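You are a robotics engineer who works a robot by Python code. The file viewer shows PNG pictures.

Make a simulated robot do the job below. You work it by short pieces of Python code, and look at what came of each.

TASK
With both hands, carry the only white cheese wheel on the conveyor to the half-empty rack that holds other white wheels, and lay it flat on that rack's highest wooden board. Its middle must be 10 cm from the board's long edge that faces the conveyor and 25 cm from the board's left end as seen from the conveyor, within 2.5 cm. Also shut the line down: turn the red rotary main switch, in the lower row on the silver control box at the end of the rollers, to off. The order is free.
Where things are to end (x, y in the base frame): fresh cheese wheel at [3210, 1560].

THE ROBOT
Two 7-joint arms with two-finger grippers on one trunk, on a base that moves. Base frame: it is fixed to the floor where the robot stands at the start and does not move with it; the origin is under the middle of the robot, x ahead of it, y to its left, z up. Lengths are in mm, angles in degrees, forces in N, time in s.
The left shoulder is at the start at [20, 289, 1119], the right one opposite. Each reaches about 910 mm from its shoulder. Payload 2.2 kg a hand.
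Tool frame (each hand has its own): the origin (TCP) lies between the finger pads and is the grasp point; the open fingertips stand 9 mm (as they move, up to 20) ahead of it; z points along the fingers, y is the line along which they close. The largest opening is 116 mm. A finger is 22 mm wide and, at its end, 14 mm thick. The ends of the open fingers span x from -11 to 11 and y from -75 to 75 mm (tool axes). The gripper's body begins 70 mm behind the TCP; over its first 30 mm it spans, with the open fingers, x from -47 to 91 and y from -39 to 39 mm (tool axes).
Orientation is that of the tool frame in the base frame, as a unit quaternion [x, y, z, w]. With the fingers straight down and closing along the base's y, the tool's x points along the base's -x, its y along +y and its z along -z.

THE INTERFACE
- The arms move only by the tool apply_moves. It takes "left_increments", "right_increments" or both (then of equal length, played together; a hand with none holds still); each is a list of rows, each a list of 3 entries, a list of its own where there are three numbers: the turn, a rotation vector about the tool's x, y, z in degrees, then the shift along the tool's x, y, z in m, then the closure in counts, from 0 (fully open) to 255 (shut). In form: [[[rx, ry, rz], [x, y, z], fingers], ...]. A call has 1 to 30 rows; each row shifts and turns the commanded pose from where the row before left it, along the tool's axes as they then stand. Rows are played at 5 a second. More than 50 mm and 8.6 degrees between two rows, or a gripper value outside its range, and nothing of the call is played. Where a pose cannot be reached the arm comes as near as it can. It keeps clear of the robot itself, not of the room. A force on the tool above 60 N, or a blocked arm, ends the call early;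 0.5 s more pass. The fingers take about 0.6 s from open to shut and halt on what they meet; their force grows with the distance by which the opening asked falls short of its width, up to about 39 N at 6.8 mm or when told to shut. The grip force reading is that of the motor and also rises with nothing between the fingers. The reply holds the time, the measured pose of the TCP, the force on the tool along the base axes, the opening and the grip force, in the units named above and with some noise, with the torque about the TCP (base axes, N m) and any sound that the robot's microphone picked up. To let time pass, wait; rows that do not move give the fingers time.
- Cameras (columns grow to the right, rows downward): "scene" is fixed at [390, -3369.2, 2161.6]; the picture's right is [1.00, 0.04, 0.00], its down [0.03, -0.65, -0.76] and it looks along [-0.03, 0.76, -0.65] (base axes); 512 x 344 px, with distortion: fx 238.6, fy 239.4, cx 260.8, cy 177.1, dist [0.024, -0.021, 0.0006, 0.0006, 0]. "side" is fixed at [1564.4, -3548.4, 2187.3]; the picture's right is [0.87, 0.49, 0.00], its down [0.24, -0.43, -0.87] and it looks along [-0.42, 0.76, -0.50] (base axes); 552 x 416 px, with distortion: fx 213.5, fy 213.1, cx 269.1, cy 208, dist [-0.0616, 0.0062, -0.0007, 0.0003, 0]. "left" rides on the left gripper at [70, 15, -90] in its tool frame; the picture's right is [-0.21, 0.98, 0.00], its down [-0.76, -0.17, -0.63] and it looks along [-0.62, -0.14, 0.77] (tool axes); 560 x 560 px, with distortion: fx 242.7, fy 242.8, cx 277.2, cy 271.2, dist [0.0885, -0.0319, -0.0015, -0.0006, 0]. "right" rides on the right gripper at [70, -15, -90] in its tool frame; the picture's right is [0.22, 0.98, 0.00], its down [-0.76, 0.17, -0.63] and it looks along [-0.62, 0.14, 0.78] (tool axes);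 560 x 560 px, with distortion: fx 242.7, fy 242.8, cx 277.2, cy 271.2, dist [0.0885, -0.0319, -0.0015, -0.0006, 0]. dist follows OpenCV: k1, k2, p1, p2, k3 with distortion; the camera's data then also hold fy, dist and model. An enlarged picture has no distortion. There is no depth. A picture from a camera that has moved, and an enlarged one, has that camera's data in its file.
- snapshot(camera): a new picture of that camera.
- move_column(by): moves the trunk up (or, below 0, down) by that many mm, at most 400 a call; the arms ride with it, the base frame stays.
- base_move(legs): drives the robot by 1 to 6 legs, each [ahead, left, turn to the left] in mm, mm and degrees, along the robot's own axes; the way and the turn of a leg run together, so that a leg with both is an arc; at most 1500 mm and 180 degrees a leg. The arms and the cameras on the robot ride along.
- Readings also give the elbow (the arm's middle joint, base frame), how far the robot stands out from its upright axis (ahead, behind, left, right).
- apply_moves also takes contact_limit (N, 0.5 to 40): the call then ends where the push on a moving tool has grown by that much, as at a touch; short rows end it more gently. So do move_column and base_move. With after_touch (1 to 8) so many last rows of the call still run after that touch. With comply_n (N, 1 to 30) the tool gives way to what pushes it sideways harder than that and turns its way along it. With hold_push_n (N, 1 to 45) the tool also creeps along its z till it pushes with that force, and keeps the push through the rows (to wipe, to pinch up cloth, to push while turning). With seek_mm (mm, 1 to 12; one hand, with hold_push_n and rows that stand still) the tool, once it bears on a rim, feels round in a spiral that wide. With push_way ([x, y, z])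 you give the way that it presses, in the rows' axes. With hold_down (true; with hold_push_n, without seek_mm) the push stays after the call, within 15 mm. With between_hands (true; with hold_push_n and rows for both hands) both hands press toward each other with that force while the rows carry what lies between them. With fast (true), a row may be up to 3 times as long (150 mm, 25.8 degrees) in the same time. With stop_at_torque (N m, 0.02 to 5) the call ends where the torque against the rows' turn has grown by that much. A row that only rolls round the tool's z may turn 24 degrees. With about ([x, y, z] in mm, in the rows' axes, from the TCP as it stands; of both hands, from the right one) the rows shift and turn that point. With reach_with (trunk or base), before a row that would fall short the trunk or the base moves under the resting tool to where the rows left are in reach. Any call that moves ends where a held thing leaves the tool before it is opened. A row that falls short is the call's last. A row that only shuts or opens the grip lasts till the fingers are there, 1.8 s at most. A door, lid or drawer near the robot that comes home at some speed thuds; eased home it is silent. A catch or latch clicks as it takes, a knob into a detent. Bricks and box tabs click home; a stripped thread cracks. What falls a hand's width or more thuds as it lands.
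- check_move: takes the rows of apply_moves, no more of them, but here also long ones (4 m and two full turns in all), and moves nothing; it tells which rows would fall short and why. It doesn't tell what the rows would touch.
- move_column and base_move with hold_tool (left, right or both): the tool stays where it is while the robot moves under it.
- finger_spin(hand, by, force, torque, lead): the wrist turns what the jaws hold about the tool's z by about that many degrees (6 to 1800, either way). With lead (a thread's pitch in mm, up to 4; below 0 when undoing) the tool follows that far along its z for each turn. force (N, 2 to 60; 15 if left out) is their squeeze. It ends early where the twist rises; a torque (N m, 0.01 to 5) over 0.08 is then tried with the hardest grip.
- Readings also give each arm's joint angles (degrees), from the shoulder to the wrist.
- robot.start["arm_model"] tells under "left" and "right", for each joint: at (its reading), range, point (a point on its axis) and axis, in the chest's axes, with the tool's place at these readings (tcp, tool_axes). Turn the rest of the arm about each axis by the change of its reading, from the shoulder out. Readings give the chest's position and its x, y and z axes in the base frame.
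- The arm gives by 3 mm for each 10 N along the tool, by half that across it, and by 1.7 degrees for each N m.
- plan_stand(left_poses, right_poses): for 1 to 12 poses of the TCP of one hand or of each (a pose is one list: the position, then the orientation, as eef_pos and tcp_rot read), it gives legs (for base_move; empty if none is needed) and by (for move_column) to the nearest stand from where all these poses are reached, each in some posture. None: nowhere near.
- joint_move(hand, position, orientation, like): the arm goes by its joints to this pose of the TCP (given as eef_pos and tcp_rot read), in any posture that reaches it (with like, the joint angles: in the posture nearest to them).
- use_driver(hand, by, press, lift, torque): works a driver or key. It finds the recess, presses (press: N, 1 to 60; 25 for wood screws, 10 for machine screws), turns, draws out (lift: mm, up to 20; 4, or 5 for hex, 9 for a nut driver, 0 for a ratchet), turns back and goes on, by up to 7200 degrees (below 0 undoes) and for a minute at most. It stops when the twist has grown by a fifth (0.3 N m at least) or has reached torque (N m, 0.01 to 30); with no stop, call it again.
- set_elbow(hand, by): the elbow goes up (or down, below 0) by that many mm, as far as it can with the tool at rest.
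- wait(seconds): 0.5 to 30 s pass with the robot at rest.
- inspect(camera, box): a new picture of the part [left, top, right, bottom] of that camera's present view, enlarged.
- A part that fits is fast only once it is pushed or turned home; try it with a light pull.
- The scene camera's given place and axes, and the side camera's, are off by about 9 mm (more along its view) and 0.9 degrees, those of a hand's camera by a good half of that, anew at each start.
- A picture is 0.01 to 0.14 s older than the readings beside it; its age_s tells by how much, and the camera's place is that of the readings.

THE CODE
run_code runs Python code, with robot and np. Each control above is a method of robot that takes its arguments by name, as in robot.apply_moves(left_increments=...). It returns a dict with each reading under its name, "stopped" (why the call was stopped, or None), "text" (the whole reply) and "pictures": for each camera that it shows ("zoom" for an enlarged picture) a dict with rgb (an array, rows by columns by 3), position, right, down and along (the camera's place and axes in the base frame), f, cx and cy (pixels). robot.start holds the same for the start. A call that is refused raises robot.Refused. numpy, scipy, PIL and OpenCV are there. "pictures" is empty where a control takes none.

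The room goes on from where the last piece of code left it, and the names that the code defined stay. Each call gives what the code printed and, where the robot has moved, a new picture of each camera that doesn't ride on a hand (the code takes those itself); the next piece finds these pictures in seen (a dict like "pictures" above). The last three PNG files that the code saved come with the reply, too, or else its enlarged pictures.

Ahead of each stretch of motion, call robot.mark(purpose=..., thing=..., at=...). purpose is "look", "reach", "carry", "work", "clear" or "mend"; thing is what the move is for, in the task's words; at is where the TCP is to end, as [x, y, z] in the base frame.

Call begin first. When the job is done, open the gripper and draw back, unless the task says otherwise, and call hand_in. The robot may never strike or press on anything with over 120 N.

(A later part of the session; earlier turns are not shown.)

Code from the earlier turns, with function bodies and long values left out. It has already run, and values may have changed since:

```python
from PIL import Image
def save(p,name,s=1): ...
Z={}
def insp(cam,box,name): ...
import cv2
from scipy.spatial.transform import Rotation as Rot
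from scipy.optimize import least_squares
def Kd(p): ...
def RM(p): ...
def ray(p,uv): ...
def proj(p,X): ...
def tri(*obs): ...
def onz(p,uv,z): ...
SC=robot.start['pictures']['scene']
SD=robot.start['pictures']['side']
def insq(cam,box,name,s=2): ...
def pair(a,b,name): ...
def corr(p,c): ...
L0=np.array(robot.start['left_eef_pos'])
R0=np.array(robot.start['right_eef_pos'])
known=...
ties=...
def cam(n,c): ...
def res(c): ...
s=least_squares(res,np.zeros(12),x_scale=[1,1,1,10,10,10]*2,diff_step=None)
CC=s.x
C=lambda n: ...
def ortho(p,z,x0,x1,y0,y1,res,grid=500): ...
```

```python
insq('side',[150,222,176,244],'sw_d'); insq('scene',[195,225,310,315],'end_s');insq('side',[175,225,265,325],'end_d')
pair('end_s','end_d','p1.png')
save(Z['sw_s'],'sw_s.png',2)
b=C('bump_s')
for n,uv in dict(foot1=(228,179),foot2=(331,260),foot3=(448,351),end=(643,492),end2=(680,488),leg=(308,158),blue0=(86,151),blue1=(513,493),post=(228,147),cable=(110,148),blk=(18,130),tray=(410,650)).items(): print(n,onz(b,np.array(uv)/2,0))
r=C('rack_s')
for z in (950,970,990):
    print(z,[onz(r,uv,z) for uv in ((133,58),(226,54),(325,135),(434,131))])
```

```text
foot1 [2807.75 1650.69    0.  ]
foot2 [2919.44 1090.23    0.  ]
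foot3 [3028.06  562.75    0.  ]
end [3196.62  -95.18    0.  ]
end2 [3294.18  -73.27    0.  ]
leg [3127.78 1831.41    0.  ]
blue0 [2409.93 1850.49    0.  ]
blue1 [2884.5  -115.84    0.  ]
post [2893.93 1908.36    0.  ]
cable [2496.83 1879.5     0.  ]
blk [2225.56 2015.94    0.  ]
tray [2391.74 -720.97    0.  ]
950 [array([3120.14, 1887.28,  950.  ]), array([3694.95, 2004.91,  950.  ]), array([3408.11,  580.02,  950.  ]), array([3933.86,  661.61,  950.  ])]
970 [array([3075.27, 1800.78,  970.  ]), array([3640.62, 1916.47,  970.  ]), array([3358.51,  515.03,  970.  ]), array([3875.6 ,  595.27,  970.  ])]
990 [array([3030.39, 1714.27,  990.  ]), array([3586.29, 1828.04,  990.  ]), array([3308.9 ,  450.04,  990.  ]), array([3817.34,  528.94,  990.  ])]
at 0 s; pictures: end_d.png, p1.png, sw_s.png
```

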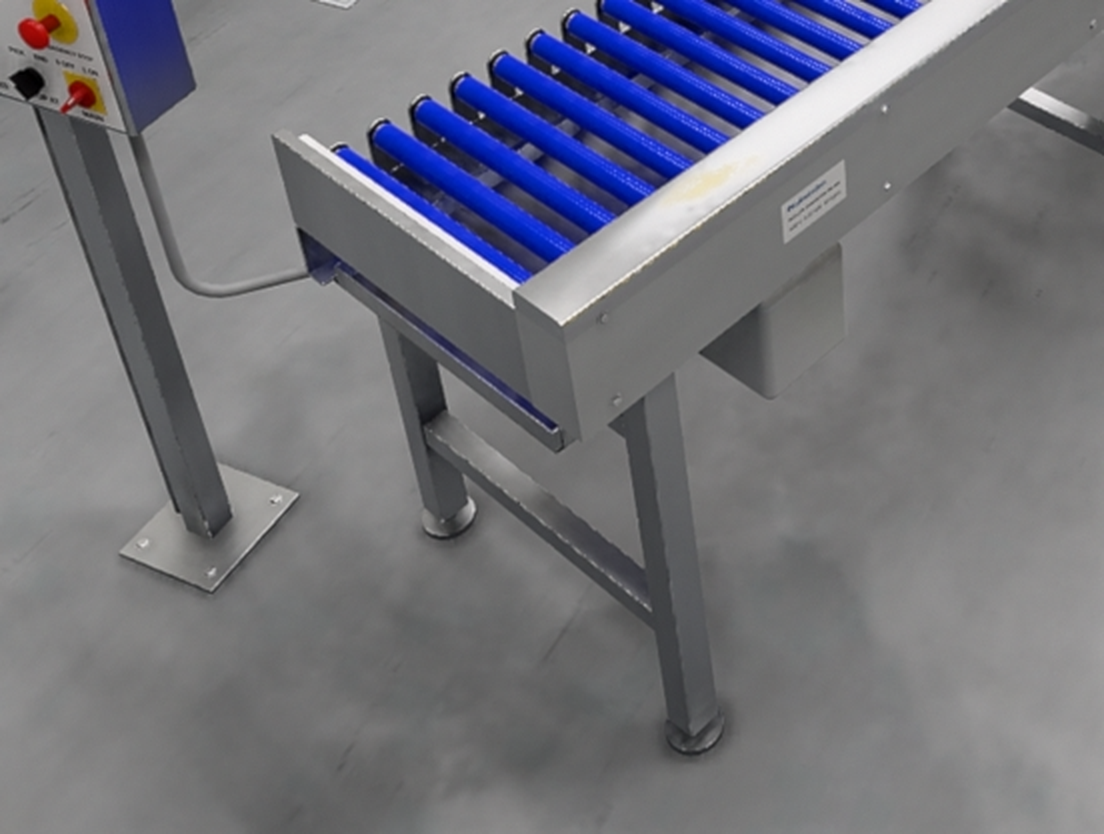

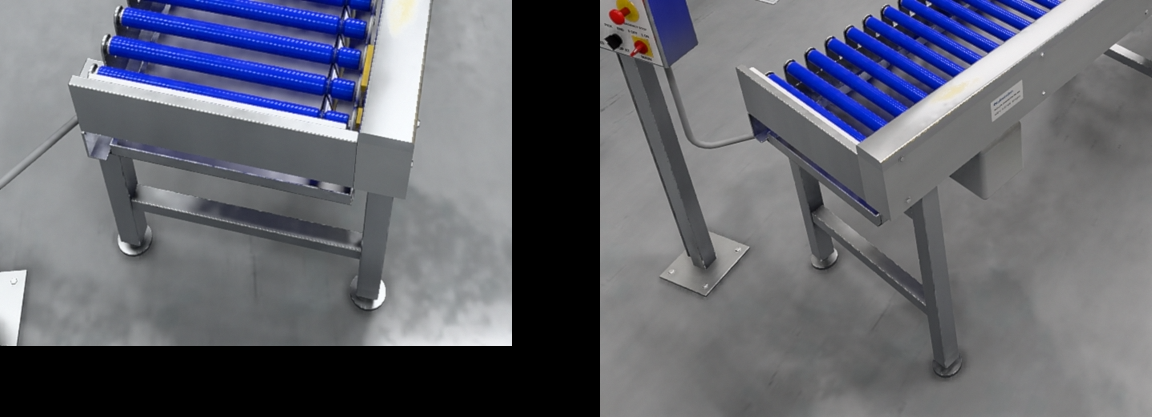

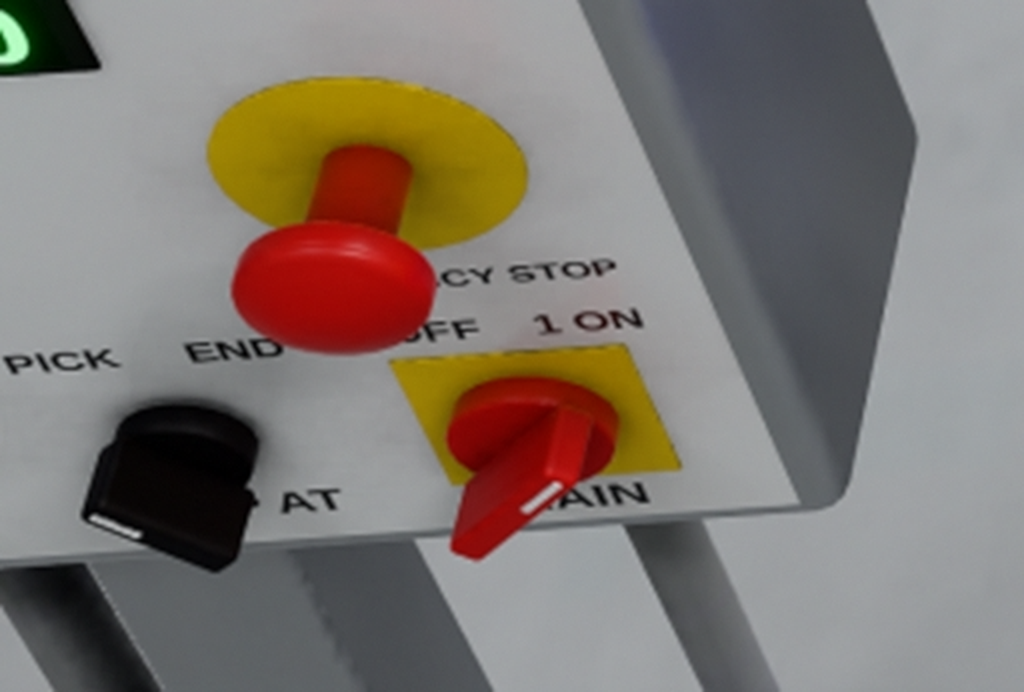

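```python
save(Z['sw_d'],'sw_d.png',2)
print('conv SE top',tri((C('end_s'),(413,142)),(C('end_d'),(281,163))))
print('conv cover inner',tri((C('end_s'),(358,133)),(C('end_d'),(256.5,146))))
print('conv SW top',tri((C('end_s'),(69,83)),(C('end_d'),(136,68))))
print('conv SE bottom',tri((C('end_s'),(406,198)),(C('end_d'),(289.5,220))))
print('seam outer',tri((C('wheel_s'),(411,226)),(C('wheel_d'),(391,289))))
print('seam inner',tri((C('wheel_s'),(367,223)),(C('wheel_d'),(338,277))))
save(Z['wheel_s'],'wheel_s.png',2);save(Z['wheel_d'],'wheel_d.png',2)
```

```text
conv SE top (array([  541.45, -2633.34,   868.36]), [0.7, 0.7])
conv cover inner (array([  458.81, -2619.22,   863.91]), [0.3, 0.3])
conv SW top (array([  -11.35, -2541.64,   836.73]), [1.4, 1.4])
conv SE bottom (array([  544.22, -2639.48,   704.44]), [0.6, 0.6])
seam outer (array([ 926.44, -304.58,  880.1 ]), [0.3, 0.3])
seam inner (array([ 848.11, -274.66,  871.48]), [0.2, 0.2])
at 0 s; pictures: sw_d.png, wheel_s.png, wheel_d.png
```

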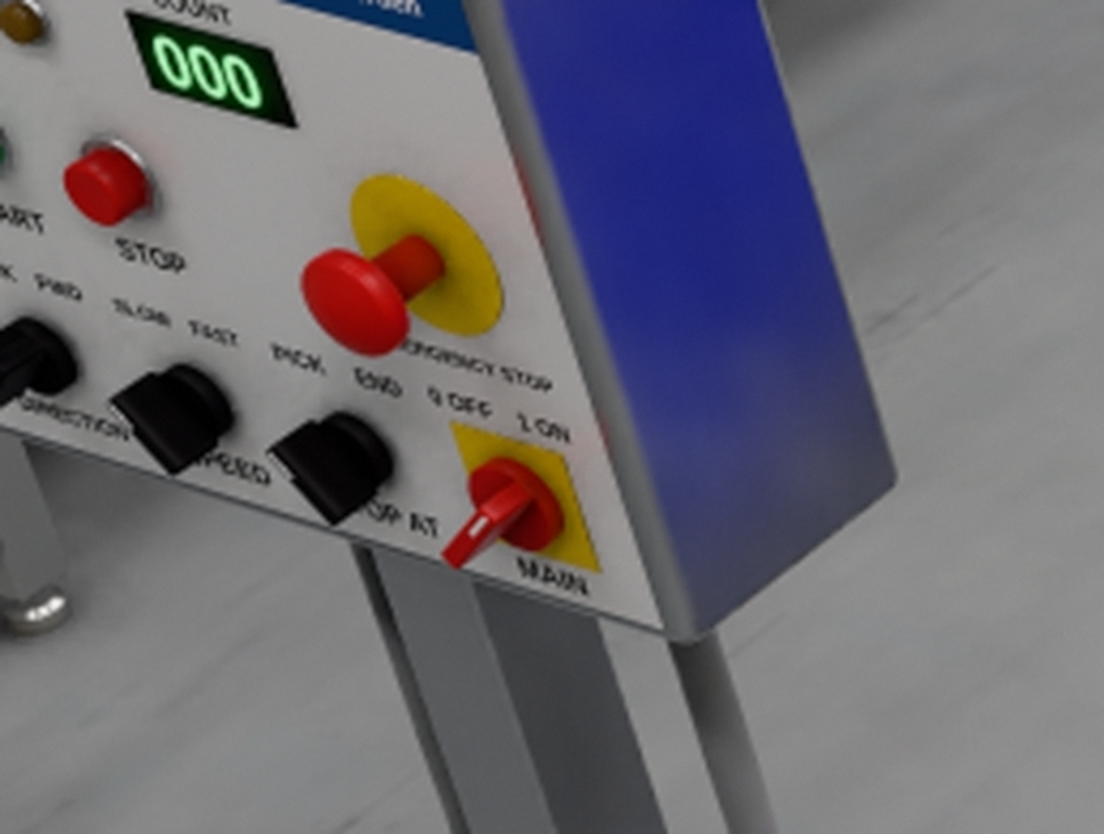

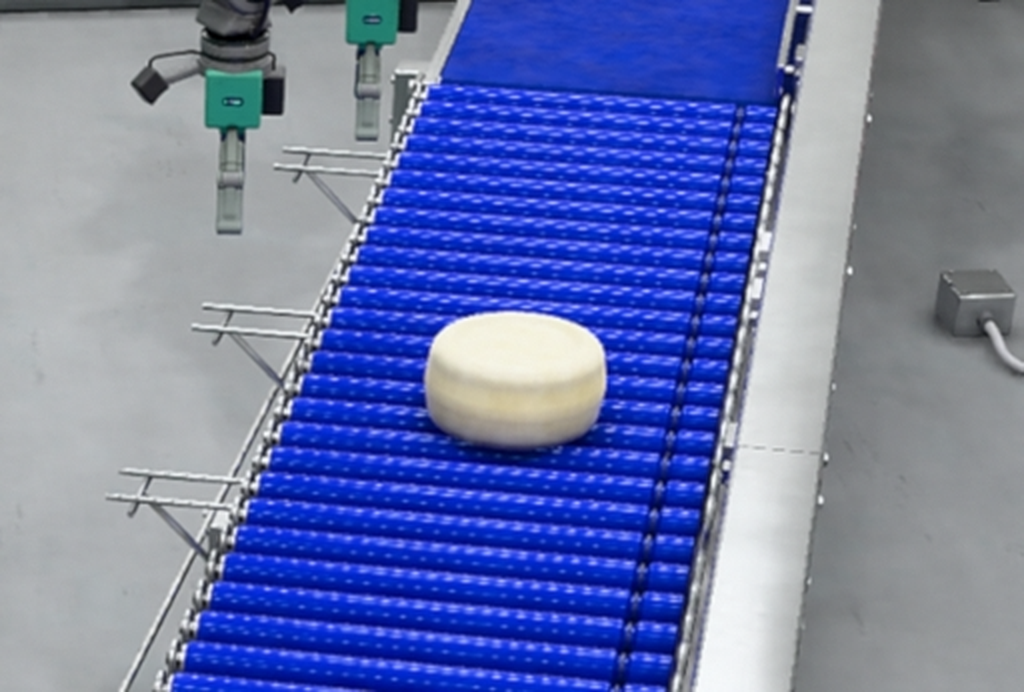

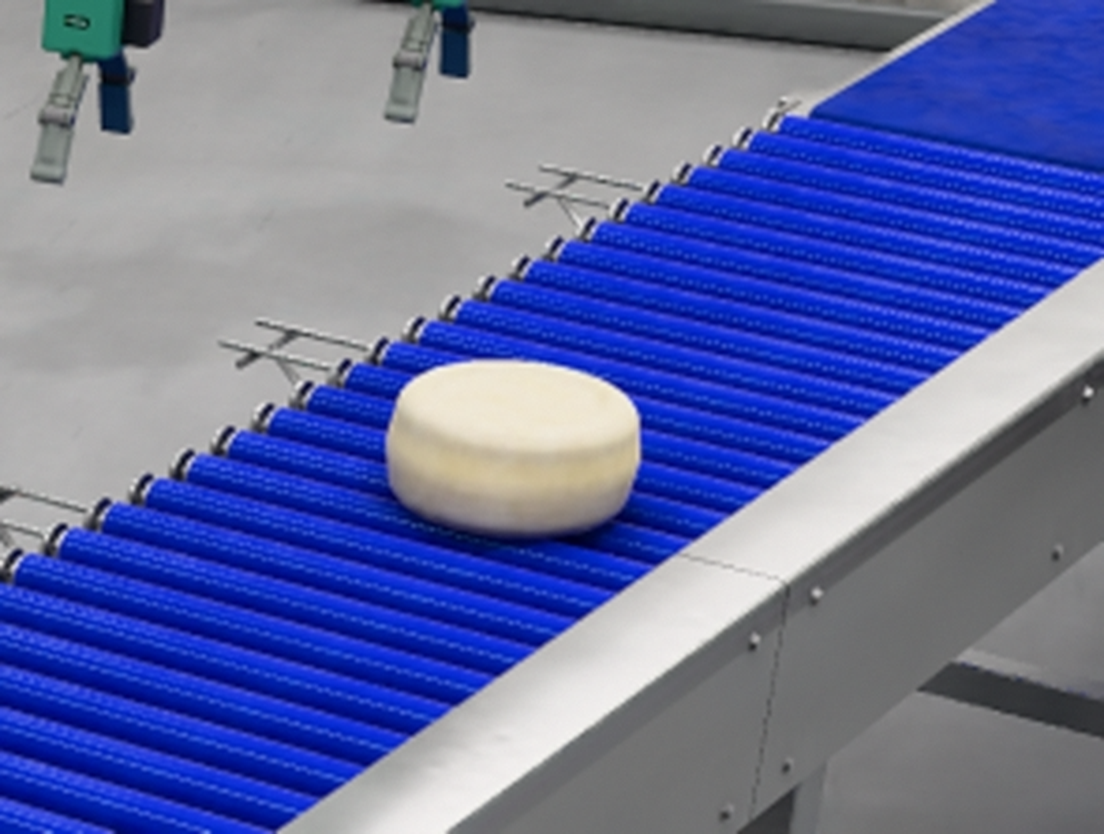

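```python
h=lambda u,v:((u+.5)/2-.5,(v+.5)/2-.5)
S={}
for n,a,b in (('TL',(390,360),(450,421)),('TR',(627,344),(563,455)),('BR',(682,469),(602,572)),('mark',(542,497),(479,527)),('blade_lo',(463,553),(450,561)),('blade_hi',(563,480),(486,517)),('estop',(331,296),(352,305)),('dispBR',(101,69),(298,128)),('ycen',(367,163),(428,256)),('blk_lo',(226,566),(337,519))):
    S[n],e=tri((C('sw_s'),h(*a)),(C('sw_d'),h(*b)));print(n,S[n],e)
print('plate centre',(S['TL']+S['BR'])/2,'blade centre',(S['blade_lo']+S['blade_hi'])/2)
print('front wheels',onz(Z['right0'],(415/1.5,78/1.5),45),onz(Z['right0'],(565/1.5,105/1.5),45))
AM=robot.start['arm_model']
def fk(hand,q,pts=False):
    m=AM[hand];R=np.eye(3);t=np.zeros(3);P=[]
    for i in range(7):
        p=np.array(m['point'][i]);a=np.array(m['axis'][i]);a=a/np.linalg.norm(a)
        P.append(R@p+t)
        Ri=Rot.from_rotvec(a*np.radians(q[i]-m['at'][i])).as_matrix()
        t=R@(p-Ri@p)+t;R=R@Ri
    X=R@np.array(m['tcp'])+t;T=R@np.array(m['tool_axes']).T
    return (X,T,np.array(P)) if pts else (X,T)
for e in (2,10,20,30,40,60):
    q=list(AM['left']['at']);q[3]=e;_,_,P=fk('left',q,True);print(e,np.linalg.norm(P[5]-P[1]))
```

```text
TL [ -227.82 -2650.3    929.72] [0.3, 0.3]
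TR [ -174.39 -2642.93   929.22] [0.2, 0.2]
BR [ -174.74 -2642.89   875.15] [0.2, 0.2]
mark [ -189.03 -2672.2    910.85] [0.2, 0.2]
blade_lo [ -213.68 -2673.74   886.74] [0.1, 0.1]
blade_hi [ -182.42 -2671.83   917.85] [0.4, 0.4]
estop [ -207.69 -2680.21  1007.23] [0.1, 0.1]
dispBR [ -256.59 -2653.78  1050.64] [0.1, 0.1]
ycen [ -212.86 -2646.54  1006.06] [0.3, 0.3]
blk_lo [ -265.46 -2682.05   891.48] [0.3, 0.3]
plate centre [ -201.28 -2646.6    902.44] blade centre [ -198.05 -2672.79   902.3 ]
front wheels [ 268.05 -190.01   45.  ] [240.27 152.38  45.  ]
2 700.9593849764467
10 702.7707025716246
20 700.228210192938
30 692.3650597296825
40 679.2413890020847
60 637.6536419973037
at 0 s; pictures: none, as the robot has not moved
```

```python
ST=dict(robot.start)
def upd(r,show=True):
    ST.update({k:v for k,v in r.items() if k!='pictures'})
    if show: print(r['text'])
    return r
def R2(a): a=np.radians(a);return np.array([[np.cos(a),-np.sin(a)],[np.sin(a),np.cos(a)]])
def leg(a,b):
    th=(b[2]-a[2]+180)%360-180;d=R2(-a[2]-th/2)@(np.array(b[:2],float)-np.array(a[:2],float))
    k=1 if abs(th)<1e-6 else np.radians(th/2)/np.sin(np.radians(th/2))
    return [round(float(d[0]*k),1),round(float(d[1]*k),1),round(float(th),2)]
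def legs(*P):
    P=[ST['robot x, y, heading']]+list(P);return [leg(a,b) for a,b in zip(P,P[1:])]
SW=np.array([-201.3,-2646.6,902.4]);hs=97.3
nS=np.array([np.cos(np.radians(hs)),np.sin(np.radians(hs)),0]);lS=np.array([-nS[1],nS[0],0])
standS=SW-700*nS-235*lS;print(standS)
lg=legs((-880,-1000,85));print(lg)
robot.mark(purpose='reach',thing='red rotary main switch',at=(SW-30*nS).round().tolist())
r=upd(robot.base_move(legs=lg))
```

```text
[  120.74 -3311.07   902.4 ]
[[-1453.2, -153.9, 84.9]]
t: 7.3
left_eef_pos: [-1063.6, -473.2, 1011.9]
left_tcp_rot: [-0.676, 0.737, -0.001, 0.0]
left_force: [0.7, 0.7, -0.7]
left_wrist_torque: [-0.02, -0.02, 0.02]
left_width: 114.5
left_grip_force: 0.0
left_joint angles: [151.0, -3.2, 5.7, 102.3, 0.1, -48.5, 6.5]
left_elbow: [-1118.6, -744.0, 1419.3]
right_eef_pos: [-673.5, -641.1, 1058.5]
right_tcp_rot: [-0.677, 0.736, -0.001, 0.0]
right_force: [0.3, -0.1, 0.1]
right_wrist_torque: [-0.02, 0.01, 0.01]
right_width: 114.1
right_grip_force: 0.0
right_joint angles: [167.4, 5.1, 25.0, 122.8, -13.3, -48.5, 32.5]
right_elbow: [-556.5, -889.7, 1468.4]
trunk travel left (down, up): [-262.0, 228.0]
robot x, y, heading: [-874.2, -986.5, 85.1]
stands out: [548.0, 311.0, 349.0, 378.0]
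chest position: [-872.4, -985.8, 1117.2]
chest axes: [[0.0851, 0.9964, -0.0035], [-0.9964, 0.0851, -0.0002], [0.0001, 0.0035, 1.0]]
cut short: leg 1
at 7 s; pictures: scene, side
```

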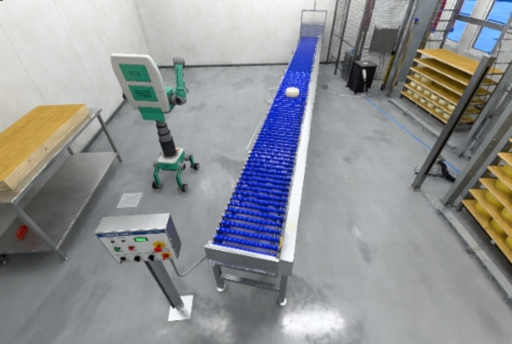

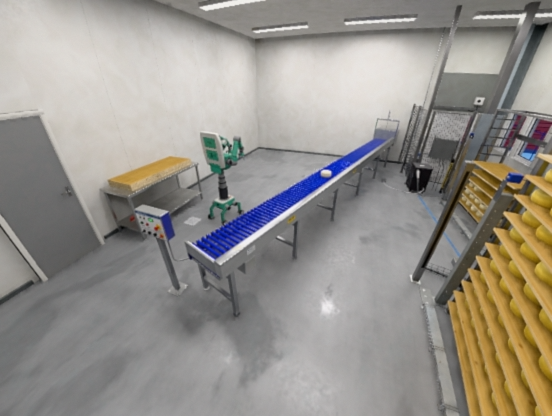

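```python
print(r['stopped'],[k for k in r.keys()])
def pose(hand): return np.array(ST[hand+'_eef_pos'],float),Rot.from_quat(ST[hand+'_tcp_rot']).as_matrix()
def overlay(name,pts,s=2,p=None,out=None):
    p=p or C(name);im=cv2.resize(np.asarray(p['rgb']).astype(np.uint8),None,fx=s,fy=s,interpolation=cv2.INTER_CUBIC)
    for u,v in proj(p,pts): cv2.circle(im,(int(round((u+.5)*s-.5)),int(round((v+.5)*s-.5))),2,(255,0,0),-1)
    Image.fromarray(im).save((out or name)+'.png')
def tips(hand):
    X,T=pose(hand);w=ST[hand+'_width']/2
    return [X+T@np.array([sx*11,sy*(w+d),9]) for sx in(-1,1) for sy in(-1,1) for d in(0,14)]
def around(cam,X,w,name):
    u,v=proj(C('full_s' if cam=='scene' else 'full_d'),X)[0];hh=w*(.67 if cam=='scene' else .75)
    W,H=(512,344) if cam=='scene' else (552,416)
    l=int(np.clip(u-w/2,0,W-w));t=int(np.clip(v-hh/2,0,H-hh))
    return insq(cam,[l,t,int(l+w),int(t+hh)],name)
around('side',pose('right')[0],50,'k1_d');overlay('k1_d',tips('right')+tips('left'))
around('scene',pose('right')[0],60,'k1_s');overlay('k1_s',tips('right')+tips('left'))
f=lambda u,v:((u+.5)/2.5-.5,(v+.5)/2.5-.5)
print('table SE',tri((C('full_s'),f(32,507)),(C('full_d'),f(322,490))))
print('table NE',tri((C('full_s'),f(253,271)),(C('full_d'),f(496,407))))
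```

```text
None ['stopped', 'text', 't', 'left_eef_pos', 'left_tcp_rot', 'left_force', 'left_wrist_torque', 'left_width', 'left_grip_force', 'left_joint angles', 'left_elbow', 'right_eef_pos', 'right_tcp_rot', 'right_force', 'right_wrist_torque', 'right_width', 'right_grip_force', 'right_joint angles', 'right_elbow', 'trunk travel left (down, up)', 'robot x, y, heading', 'stands out', 'chest position', 'chest axes', 'cut short', 'pictures']
table SE (array([-1515.92, -2260.21,   858.49]), [2.1, 2.1])
table NE (array([-1709.43,  -718.91,   865.83]), [0.9, 0.9])
at 7 s; pictures: k1_d.png, k1_s.png
```

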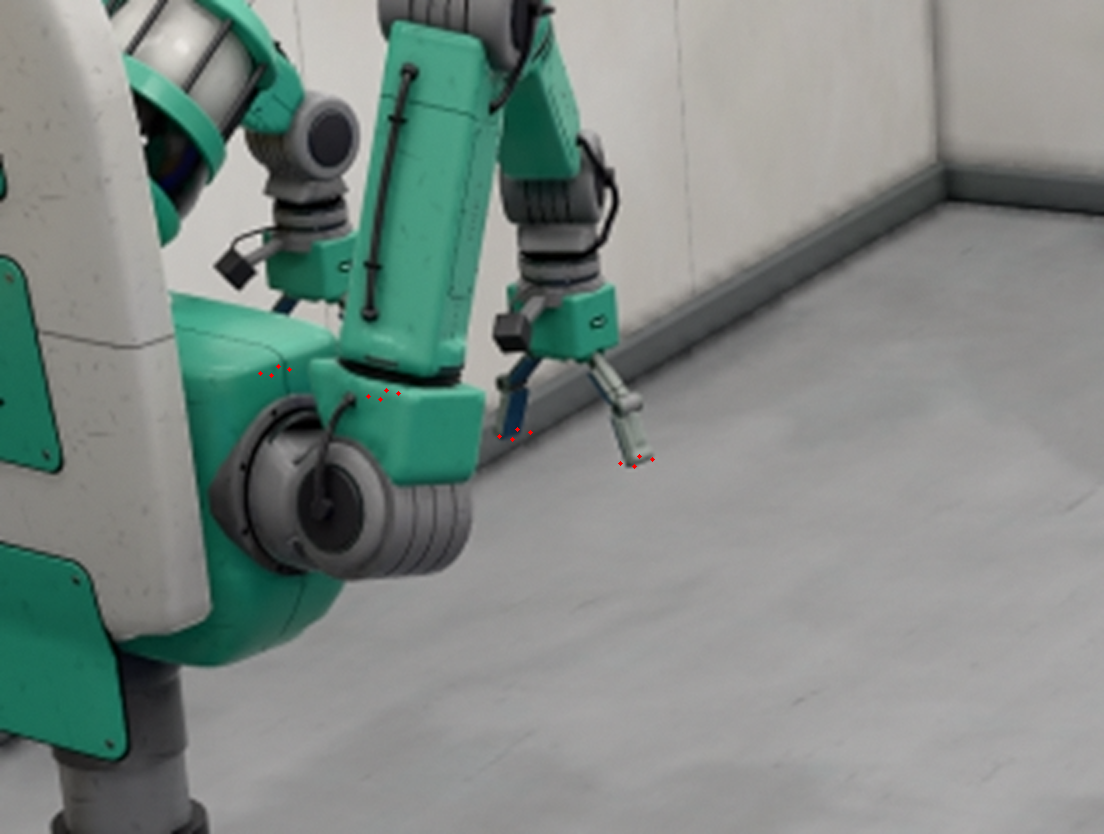

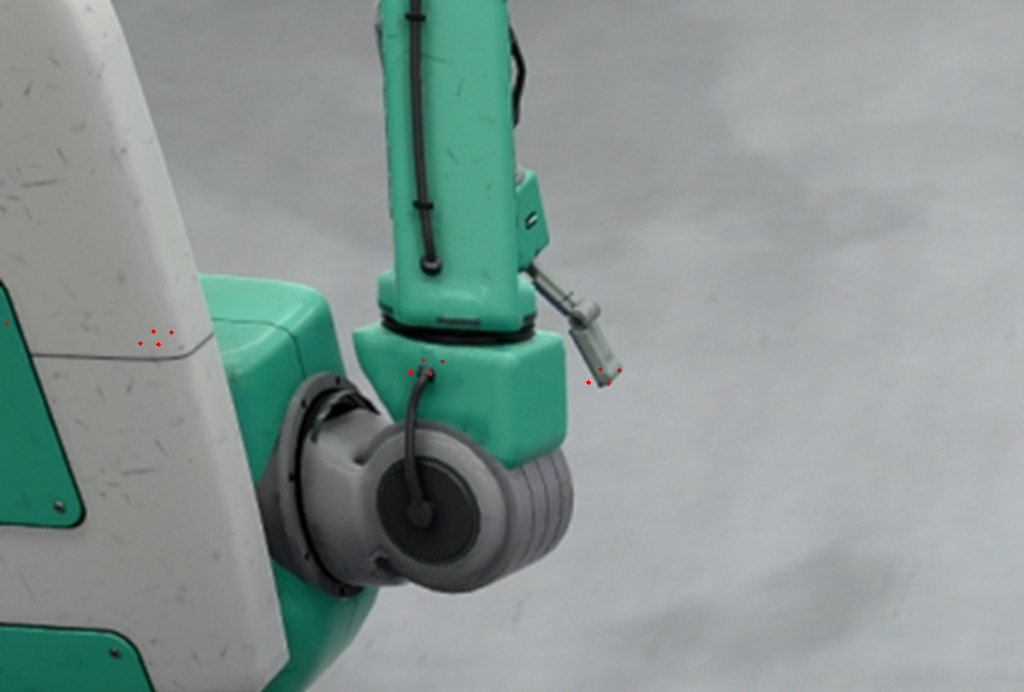

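```python
lg=legs((-1035,-2330,90),(-900,-3400,97.3),(standS[0],standS[1],hs));print(lg)
r=upd(robot.base_move(legs=lg))
for c in ('left','right'):
    p=robot.snapshot(camera=c)['pictures'][c]; Z[c+'1']=p; save(p,c+'1.png',1.5)
```

```text
[[-1349.6, 103.3, 4.9], [-1077.2, -66.7, 7.3], [-41.5, -1023.8, 0.0]]
t: 24.3
left_eef_pos: [-166.2, -2838.2, 1012.1]
left_tcp_rot: [0.749, -0.663, 0.0, 0.001]
left_force: [0.5, -0.3, 0.4]
left_wrist_torque: [0.02, -0.03, 0.0]
left_width: 114.5
left_grip_force: 0.0
left_joint angles: [151.0, -3.1, 5.6, 102.3, 0.0, -48.5, 6.4]
left_elbow: [-162.6, -3116.0, 1419.1]
right_eef_pos: [250.4, -2922.2, 1059.0]
right_tcp_rot: [0.749, -0.662, 0.001, 0.0]
right_force: [0.1, -0.1, -0.4]
right_wrist_torque: [0.0, 0.01, -0.01]
right_width: 114.1
right_grip_force: 0.1
right_joint angles: [167.4, 5.1, 25.1, 122.8, -13.2, -48.5, 32.5]
right_elbow: [418.7, -3141.0, 1468.6]
trunk travel left (down, up): [-262.0, 228.0]
robot x, y, heading: [130.7, -3302.8, 97.1]
stands out: [548.0, 313.0, 349.0, 378.0]
chest position: [127.5, -3301.4, 1118.0]
chest axes: [[-0.122, 0.9925, -0.0034], [-0.9925, -0.122, 0.0], [-0.0004, 0.0034, 1.0]]
at 24 s; pictures: scene, side, left1.png, right1.png
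```

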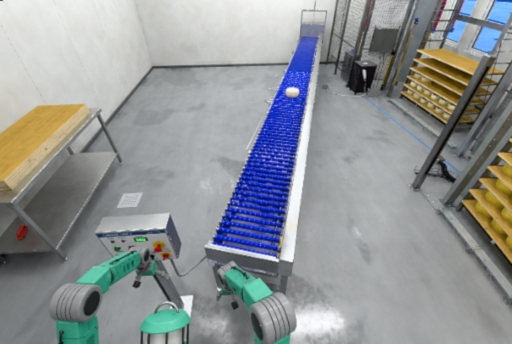

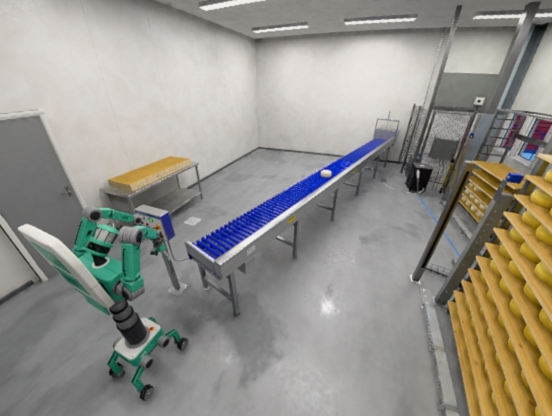

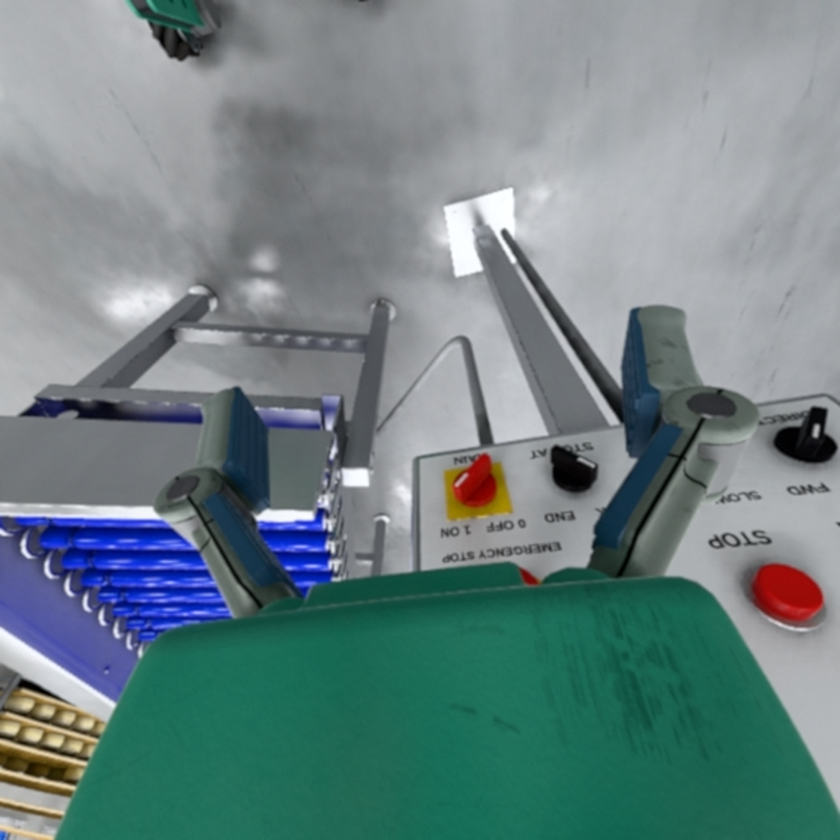

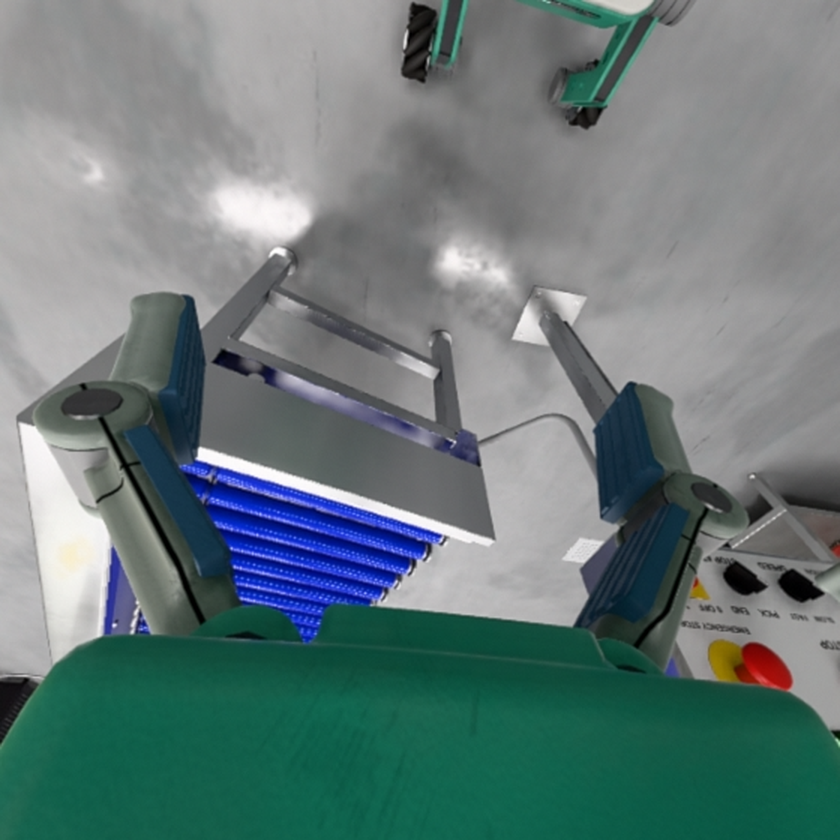

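```python
around('side',(pose('left')[0]+SW)/2,60,'k2_d');overlay('k2_d',tips('right')+tips('left'))
insq('left',[285,290,350,360],'sw_l1');overlay('sw_l1',[S[k] for k in('TL','TR','BR','blade_lo','blade_hi')],s=1.5,p=Z['sw_l1'])
from scipy.spatial.transform import Slerp
def rows_from(P0,poses,grips):
    X,T=P0;out=[]
    for (X1,T1),g in zip(poses,grips):
        out.append([np.degrees(Rot.from_matrix(T.T@T1).as_rotvec()).round(4).tolist(),((T.T@(X1-X))/1000).round(6).tolist(),int(round(g))]);X,T=X1,T1
    return out
def ease(n):
    t=np.arange(1,n+1)/n;return 0.6*(3*t*t-2*t**3)+0.4*t
def interp(P0,P1,n,s=None):
    s=ease(n) if s is None else s
    sl=Slerp([0,1],Rot.from_matrix([P0[1],P1[1]]))
    return [(P0[0]+(P1[0]-P0[0])*k,sl(min(1,k)).as_matrix()) for k in s]
up=np.array([0,0,1.])
def Tsw(a):
    # blade angle a, clockwise from up as seen from the front; camera side on the blade's tail
    d=np.cos(np.radians(a))*up+np.sin(np.radians(a))*(-lS);x=-d;return np.stack([x,np.cross(nS,x),nS],1)
pre=(SW-85*nS,Tsw(45))
n=16;rw=rows_from(pose('left'),interp(pose('left'),pre,n),ease(n)*165)
print(np.max([np.linalg.norm(x[0]) for x in rw]))
g=(SW-30*nS,Tsw(45))
print(robot.check_move(left_increments=rw+rows_from(pre,[g,(g[0],Tsw(0)),(g[0],Tsw(-48))],[165]*3))['text'])
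```

```text
7.961194604454786
left hand would fall short: row 17, 18, 19 (row 17: the arm would meet the robot's body; short by 28.0 mm and 0.0 degrees; another posture of the arm reaches the last pose; with reach_with the robot looks for a place from which the rows are in reach)
at 24 s; pictures: scene, side, k2_d.png, sw_l1.png
```

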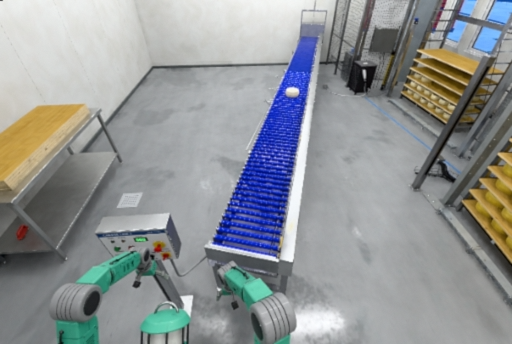

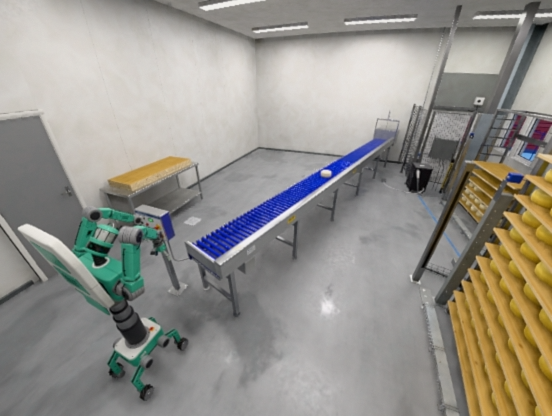

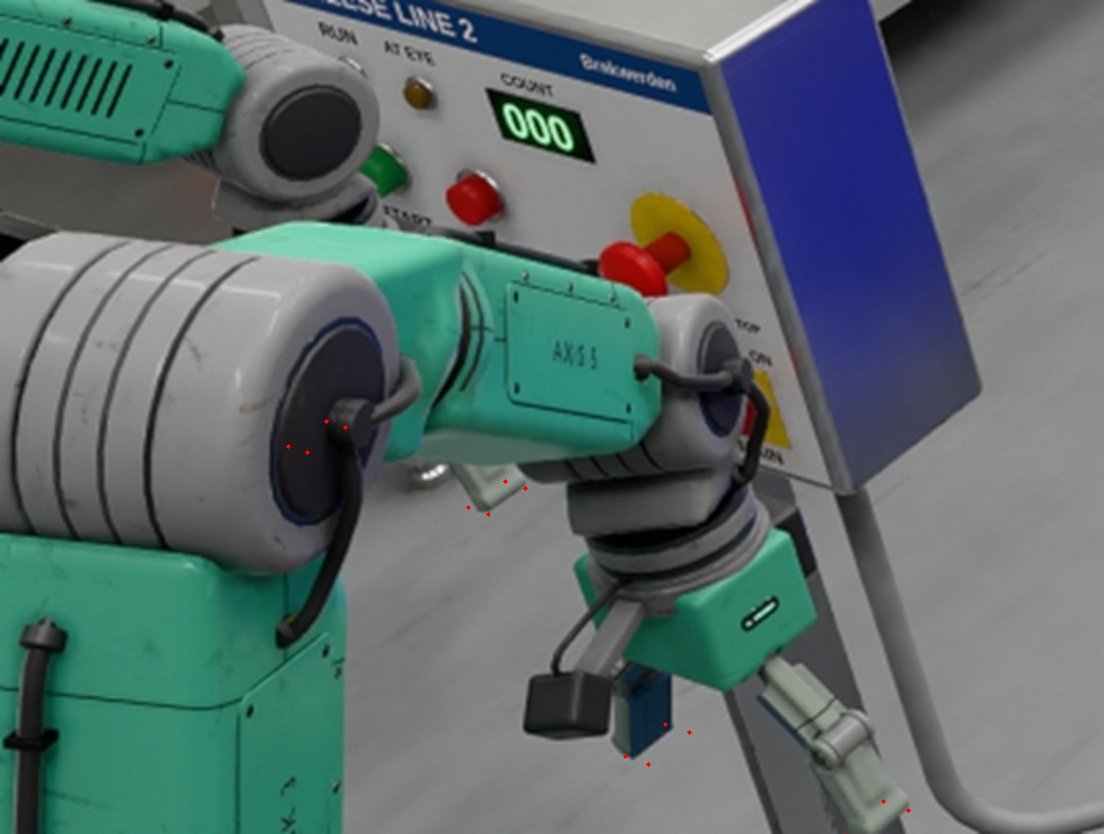

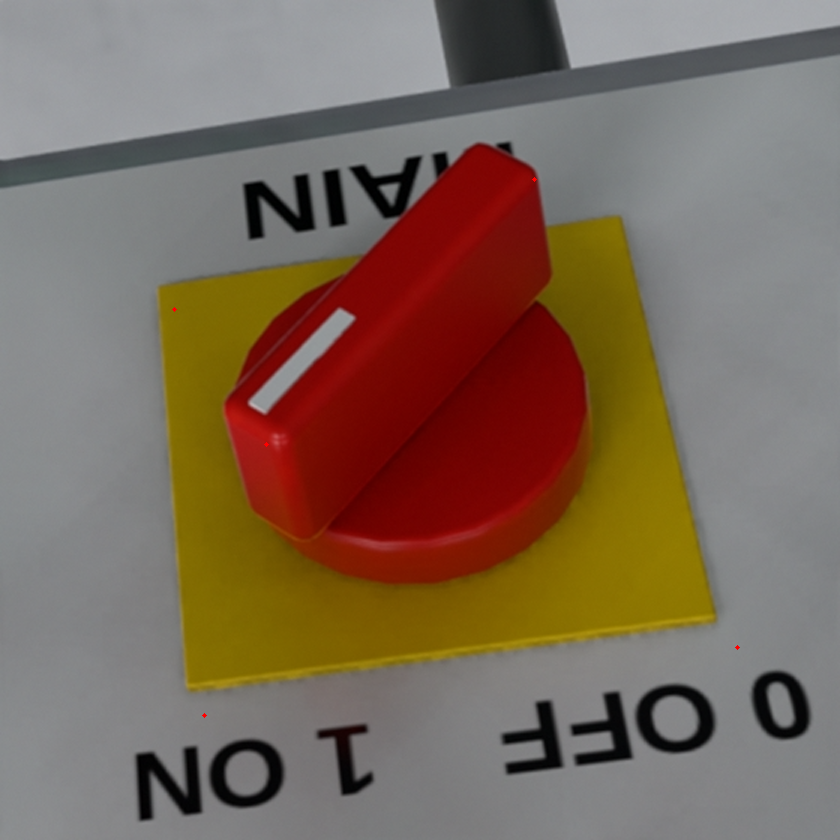

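```python
def chk(hand,poses):
    return robot.check_move(**{hand+'_increments':rows_from(pose(hand),poses,[165]*len(poses))})['text']
P0=pose('left')
for d in (85,70,55):
    pre=(SW-d*nS,Tsw(45))
    ps=interp(P0,pre,16)+interp(pre,g,5)+[(g[0],Tsw(a)) for a in (30,15,0,-15,-30,-48)]+[(SW-80*nS,Tsw(-45))]
    print(d,chk('left',ps))
pre=(SW-70*nS,Tsw(225));g2=(g[0],Tsw(225))
ps=interp(P0,pre,18)+interp(pre,g2,4)+[(g[0],Tsw(a+180)) for a in (30,15,0,-15,-30,-48)]
print('cam up',chk('left',ps))
```

```text
85 left hand would fall short: row 19, 20, 21, 22, 23, 24, 25, 26, 27, 28 (row 19: the arm would meet the robot's body; short by 4.0 mm and 0.0 degrees; another posture of the arm reaches the last pose; with reach_with the robot looks for a place from which the rows are in reach)
70 left hand would fall short: row 19, 20, 21, 22, 23, 24, 25, 26, 27, 28 (row 19: the arm would meet the robot's body; short by 8.0 mm and 0.0 degrees; another posture of the arm reaches the last pose; with reach_with the robot looks for a place from which the rows are in reach)
55 left hand would fall short: row 15, 16, 17, 18, 19, 20, 21, 22, 23, 24, 25, 26, 27, 28 (row 15: the arm would meet the robot's body; short by 9.0 mm and 5.0 degrees; another posture of the arm reaches the last pose; with reach_with the robot looks for a place from which the rows are in reach)
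cam up every row is in reach
at 24 s; pictures: scene, side
```

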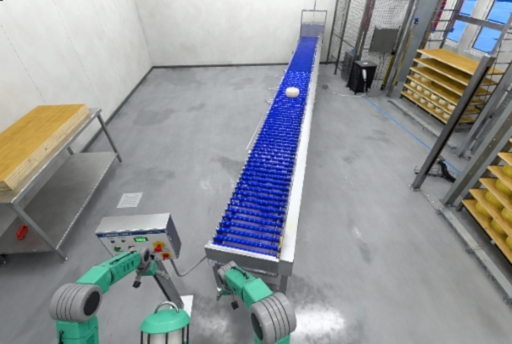

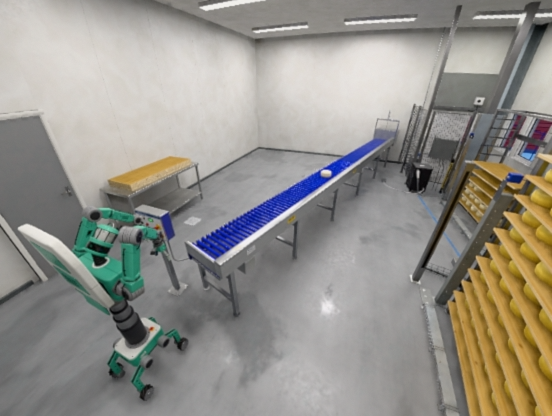

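```python
def swing(P0,P1,n,s=None,sr=None):
    s=ease(n) if s is None else s; sr=s if sr is None else sr
    z0,z1=P0[1][:,2],P1[1][:,2];ax=np.cross(z0,z1);an=np.arctan2(np.linalg.norm(ax),z0@z1);ax=ax/max(1e-9,np.linalg.norm(ax))
    Tm=Rot.from_rotvec(ax*an).as_matrix()@P0[1];roll=Rot.from_matrix(Tm.T@P1[1]).as_rotvec()[2]
    return [(P0[0]+(P1[0]-P0[0])*k,Rot.from_rotvec(ax*an*k).as_matrix()@P0[1]@Rot.from_rotvec([0,0,roll*kr]).as_matrix()) for k,kr in zip(s,sr)]
def chest(): return np.array(ST['chest position']),np.array(ST['chest axes']).T
def track(hand,poses,q0=None,ch=None):
    q=np.array(ST[hand+'_joint angles'] if q0 is None else q0,float);cp,cR=ch or chest();out=[];rg=np.array(AM[hand]['range'])
    for X,T in poses:
        Xc=cR.T@(X-cp);Tc=cR.T@T
        def err(q):
            x,t=fk(hand,q);return np.r_[(Xc-x)/300,Rot.from_matrix(Tc@t.T).as_rotvec()]
        for it in range(25):
            e=err(q)
            if np.linalg.norm(e)<5e-4: break
            J=np.stack([(e-err(q+np.eye(7)[i]*.01))/np.radians(.01) for i in range(7)],1)
            q=np.clip(q+np.degrees(J.T@np.linalg.solve(J@J.T+1e-3*np.eye(6),e)),rg[:,0],rg[:,1])
        out.append(np.r_[q,np.linalg.norm(err(q))*300])
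    return np.array(out)
for d in (85,70,55):
    pre=(SW-d*nS,Tsw(45))
    ps=swing(P0,pre,16)+interp(pre,g,5)+[(g[0],Tsw(a)) for a in (30,15,0,-15,-30,-48)]+[(SW-80*nS,Tsw(-45))]
    print(d,chk('left',ps))
print(track('left',ps))
```

```text
85 every row is in reach
70 every row is in reach
55 every row is in reach
[[150.43  -3.12   5.66 102.71  -0.7  -44.81   5.49   0.  ]
 [150.85  -3.06   5.78 104.77  -1.64 -39.25   4.31   0.  ]
 [151.18  -3.14   5.8  107.29  -2.87 -32.19   3.     0.  ]
 [151.23  -3.54   5.6  110.1   -4.36 -23.75   1.7    0.  ]
 [150.84  -4.52   5.   113.01  -6.01 -14.08   0.57   0.01]
 [149.8   -6.41   3.83 115.78  -7.52  -3.33  -0.3    0.01]
 [147.92  -9.46   1.94 118.15  -8.39   8.23  -0.98   0.02]
 [145.03 -13.6   -0.65 119.86  -7.94  20.18  -1.73   0.02]
 [141.06 -18.23  -3.7  120.69  -5.78  31.87  -2.91   0.02]
 [136.16 -22.53  -6.87 120.51  -2.08  42.62  -4.71   0.03]
 [131.22 -23.    -7.76 119.35   3.36  52.17 -11.03   0.14]
 [126.29 -23.    -8.57 117.34   7.48  60.63 -16.22   0.13]
 [121.64 -23.    -9.57 114.76  10.65  67.7  -20.17   0.11]
 [117.51 -23.   -10.64 111.93  13.16  73.31 -23.2    0.11]
 [114.13 -23.   -11.66 109.25  15.1   77.46 -25.47   0.11]
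 [111.67 -23.   -12.48 107.1   16.49  80.23 -27.02   0.15]
 [111.54 -22.88 -12.6  106.42  16.39  79.7  -27.14   0.02]
 [111.33 -22.66 -12.8  105.31  16.23  78.85 -27.33   0.05]
 [111.07 -22.42 -13.02 104.04  16.06  77.89 -27.54   0.07]
 [110.82 -22.2  -13.21 102.89  15.92  77.04 -27.73   0.05]
 [110.65 -22.05 -13.33 102.17  15.84  76.51 -27.85   0.02]
 [111.6  -17.53  -8.93 102.17  13.28  77.75 -17.77   0.01]
 [112.18 -12.82  -4.59 102.17  10.56  78.8   -7.86   0.01]
 [112.39  -8.    -0.29 102.17   7.72  79.63   1.93   0.01]
 [112.23  -3.13   4.01 102.17   4.78  80.2   11.65   0.01]
 [111.7    1.72   8.32 102.17   1.81  80.5   21.34   0.01]
 [110.59   7.44  13.56 102.17  -1.76  80.5   32.99   0.01]
 [112.22   7.    12.49 111.79  -1.33  88.68  30.83   0.02]]
at 24 s; pictures: scene, side
```

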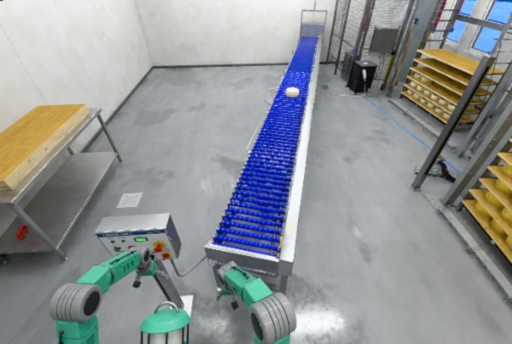

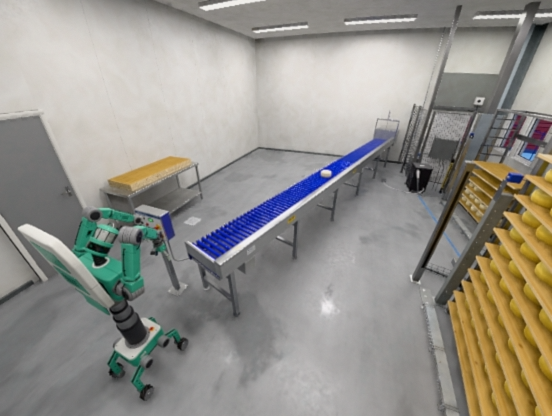

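```python
pre=(SW-70*nS,Tsw(45))
robot.mark(purpose='reach',thing='red rotary main switch',at=(SW-30*nS).round().tolist())
n=16;rw=rows_from(P0,swing(P0,pre,n),ease(n)*170)
r=upd(robot.apply_moves(left_increments=rw))
print(pre[0],np.degrees(Rot.from_matrix(pose('left')[1].T@pre[1]).as_rotvec()))
p=robot.snapshot(camera='left')['pictures']['left'];Z['left2']=p
overlay('left2',[S[k] for k in('TL','TR','BR','blade_lo','blade_hi')],s=1.8,p=p)
around('scene',SW-40*nS,50,'k3_s');overlay('k3_s',tips('left'))
around('side',SW-40*nS,36,'k3_d');overlay('k3_d',tips('left'))
```

```text
t: 28.0
left_eef_pos: [-190.9, -2718.5, 902.9]
left_tcp_rot: [-0.313, 0.634, 0.67, 0.228]
left_force: [0.7, -0.1, -0.6]
left_wrist_torque: [0.01, -0.02, 0.01]
left_width: 36.6
left_grip_force: 0.0
left_joint angles: [114.3, -9.9, -0.3, 111.2, 9.3, 86.9, -41.1]
left_elbow: [-137.8, -2974.4, 1238.1]
right_eef_pos: [251.2, -2922.4, 1058.2]
right_tcp_rot: [0.749, -0.662, 0.001, 0.0]
right_force: [0.2, -0.3, 0.1]
right_wrist_torque: [0.06, 0.02, 0.0]
right_width: 114.1
right_grip_force: 0.1
right_joint angles: [167.5, 5.2, 25.1, 122.9, -13.3, -48.5, 32.5]
right_elbow: [419.3, -3142.6, 1468.7]
left joints allow a turn about the tool's z of: [30.0, -330.0]
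trunk travel left (down, up): [-262.0, 228.0]
robot x, y, heading: [130.8, -3302.8, 97.1]
stands out: [644.0, 313.0, 355.0, 378.0]
chest position: [127.6, -3301.0, 1117.9]
chest axes: [[-0.1221, 0.9925, -0.0037], [-0.9925, -0.1221, 0.0001], [-0.0004, 0.0037, 1.0]]
[ -192.41 -2716.03   902.4 ] [ 0.17 -0.09  0.07]
at 28 s; pictures: scene, side, left2.png, k3_s.png, k3_d.png
```

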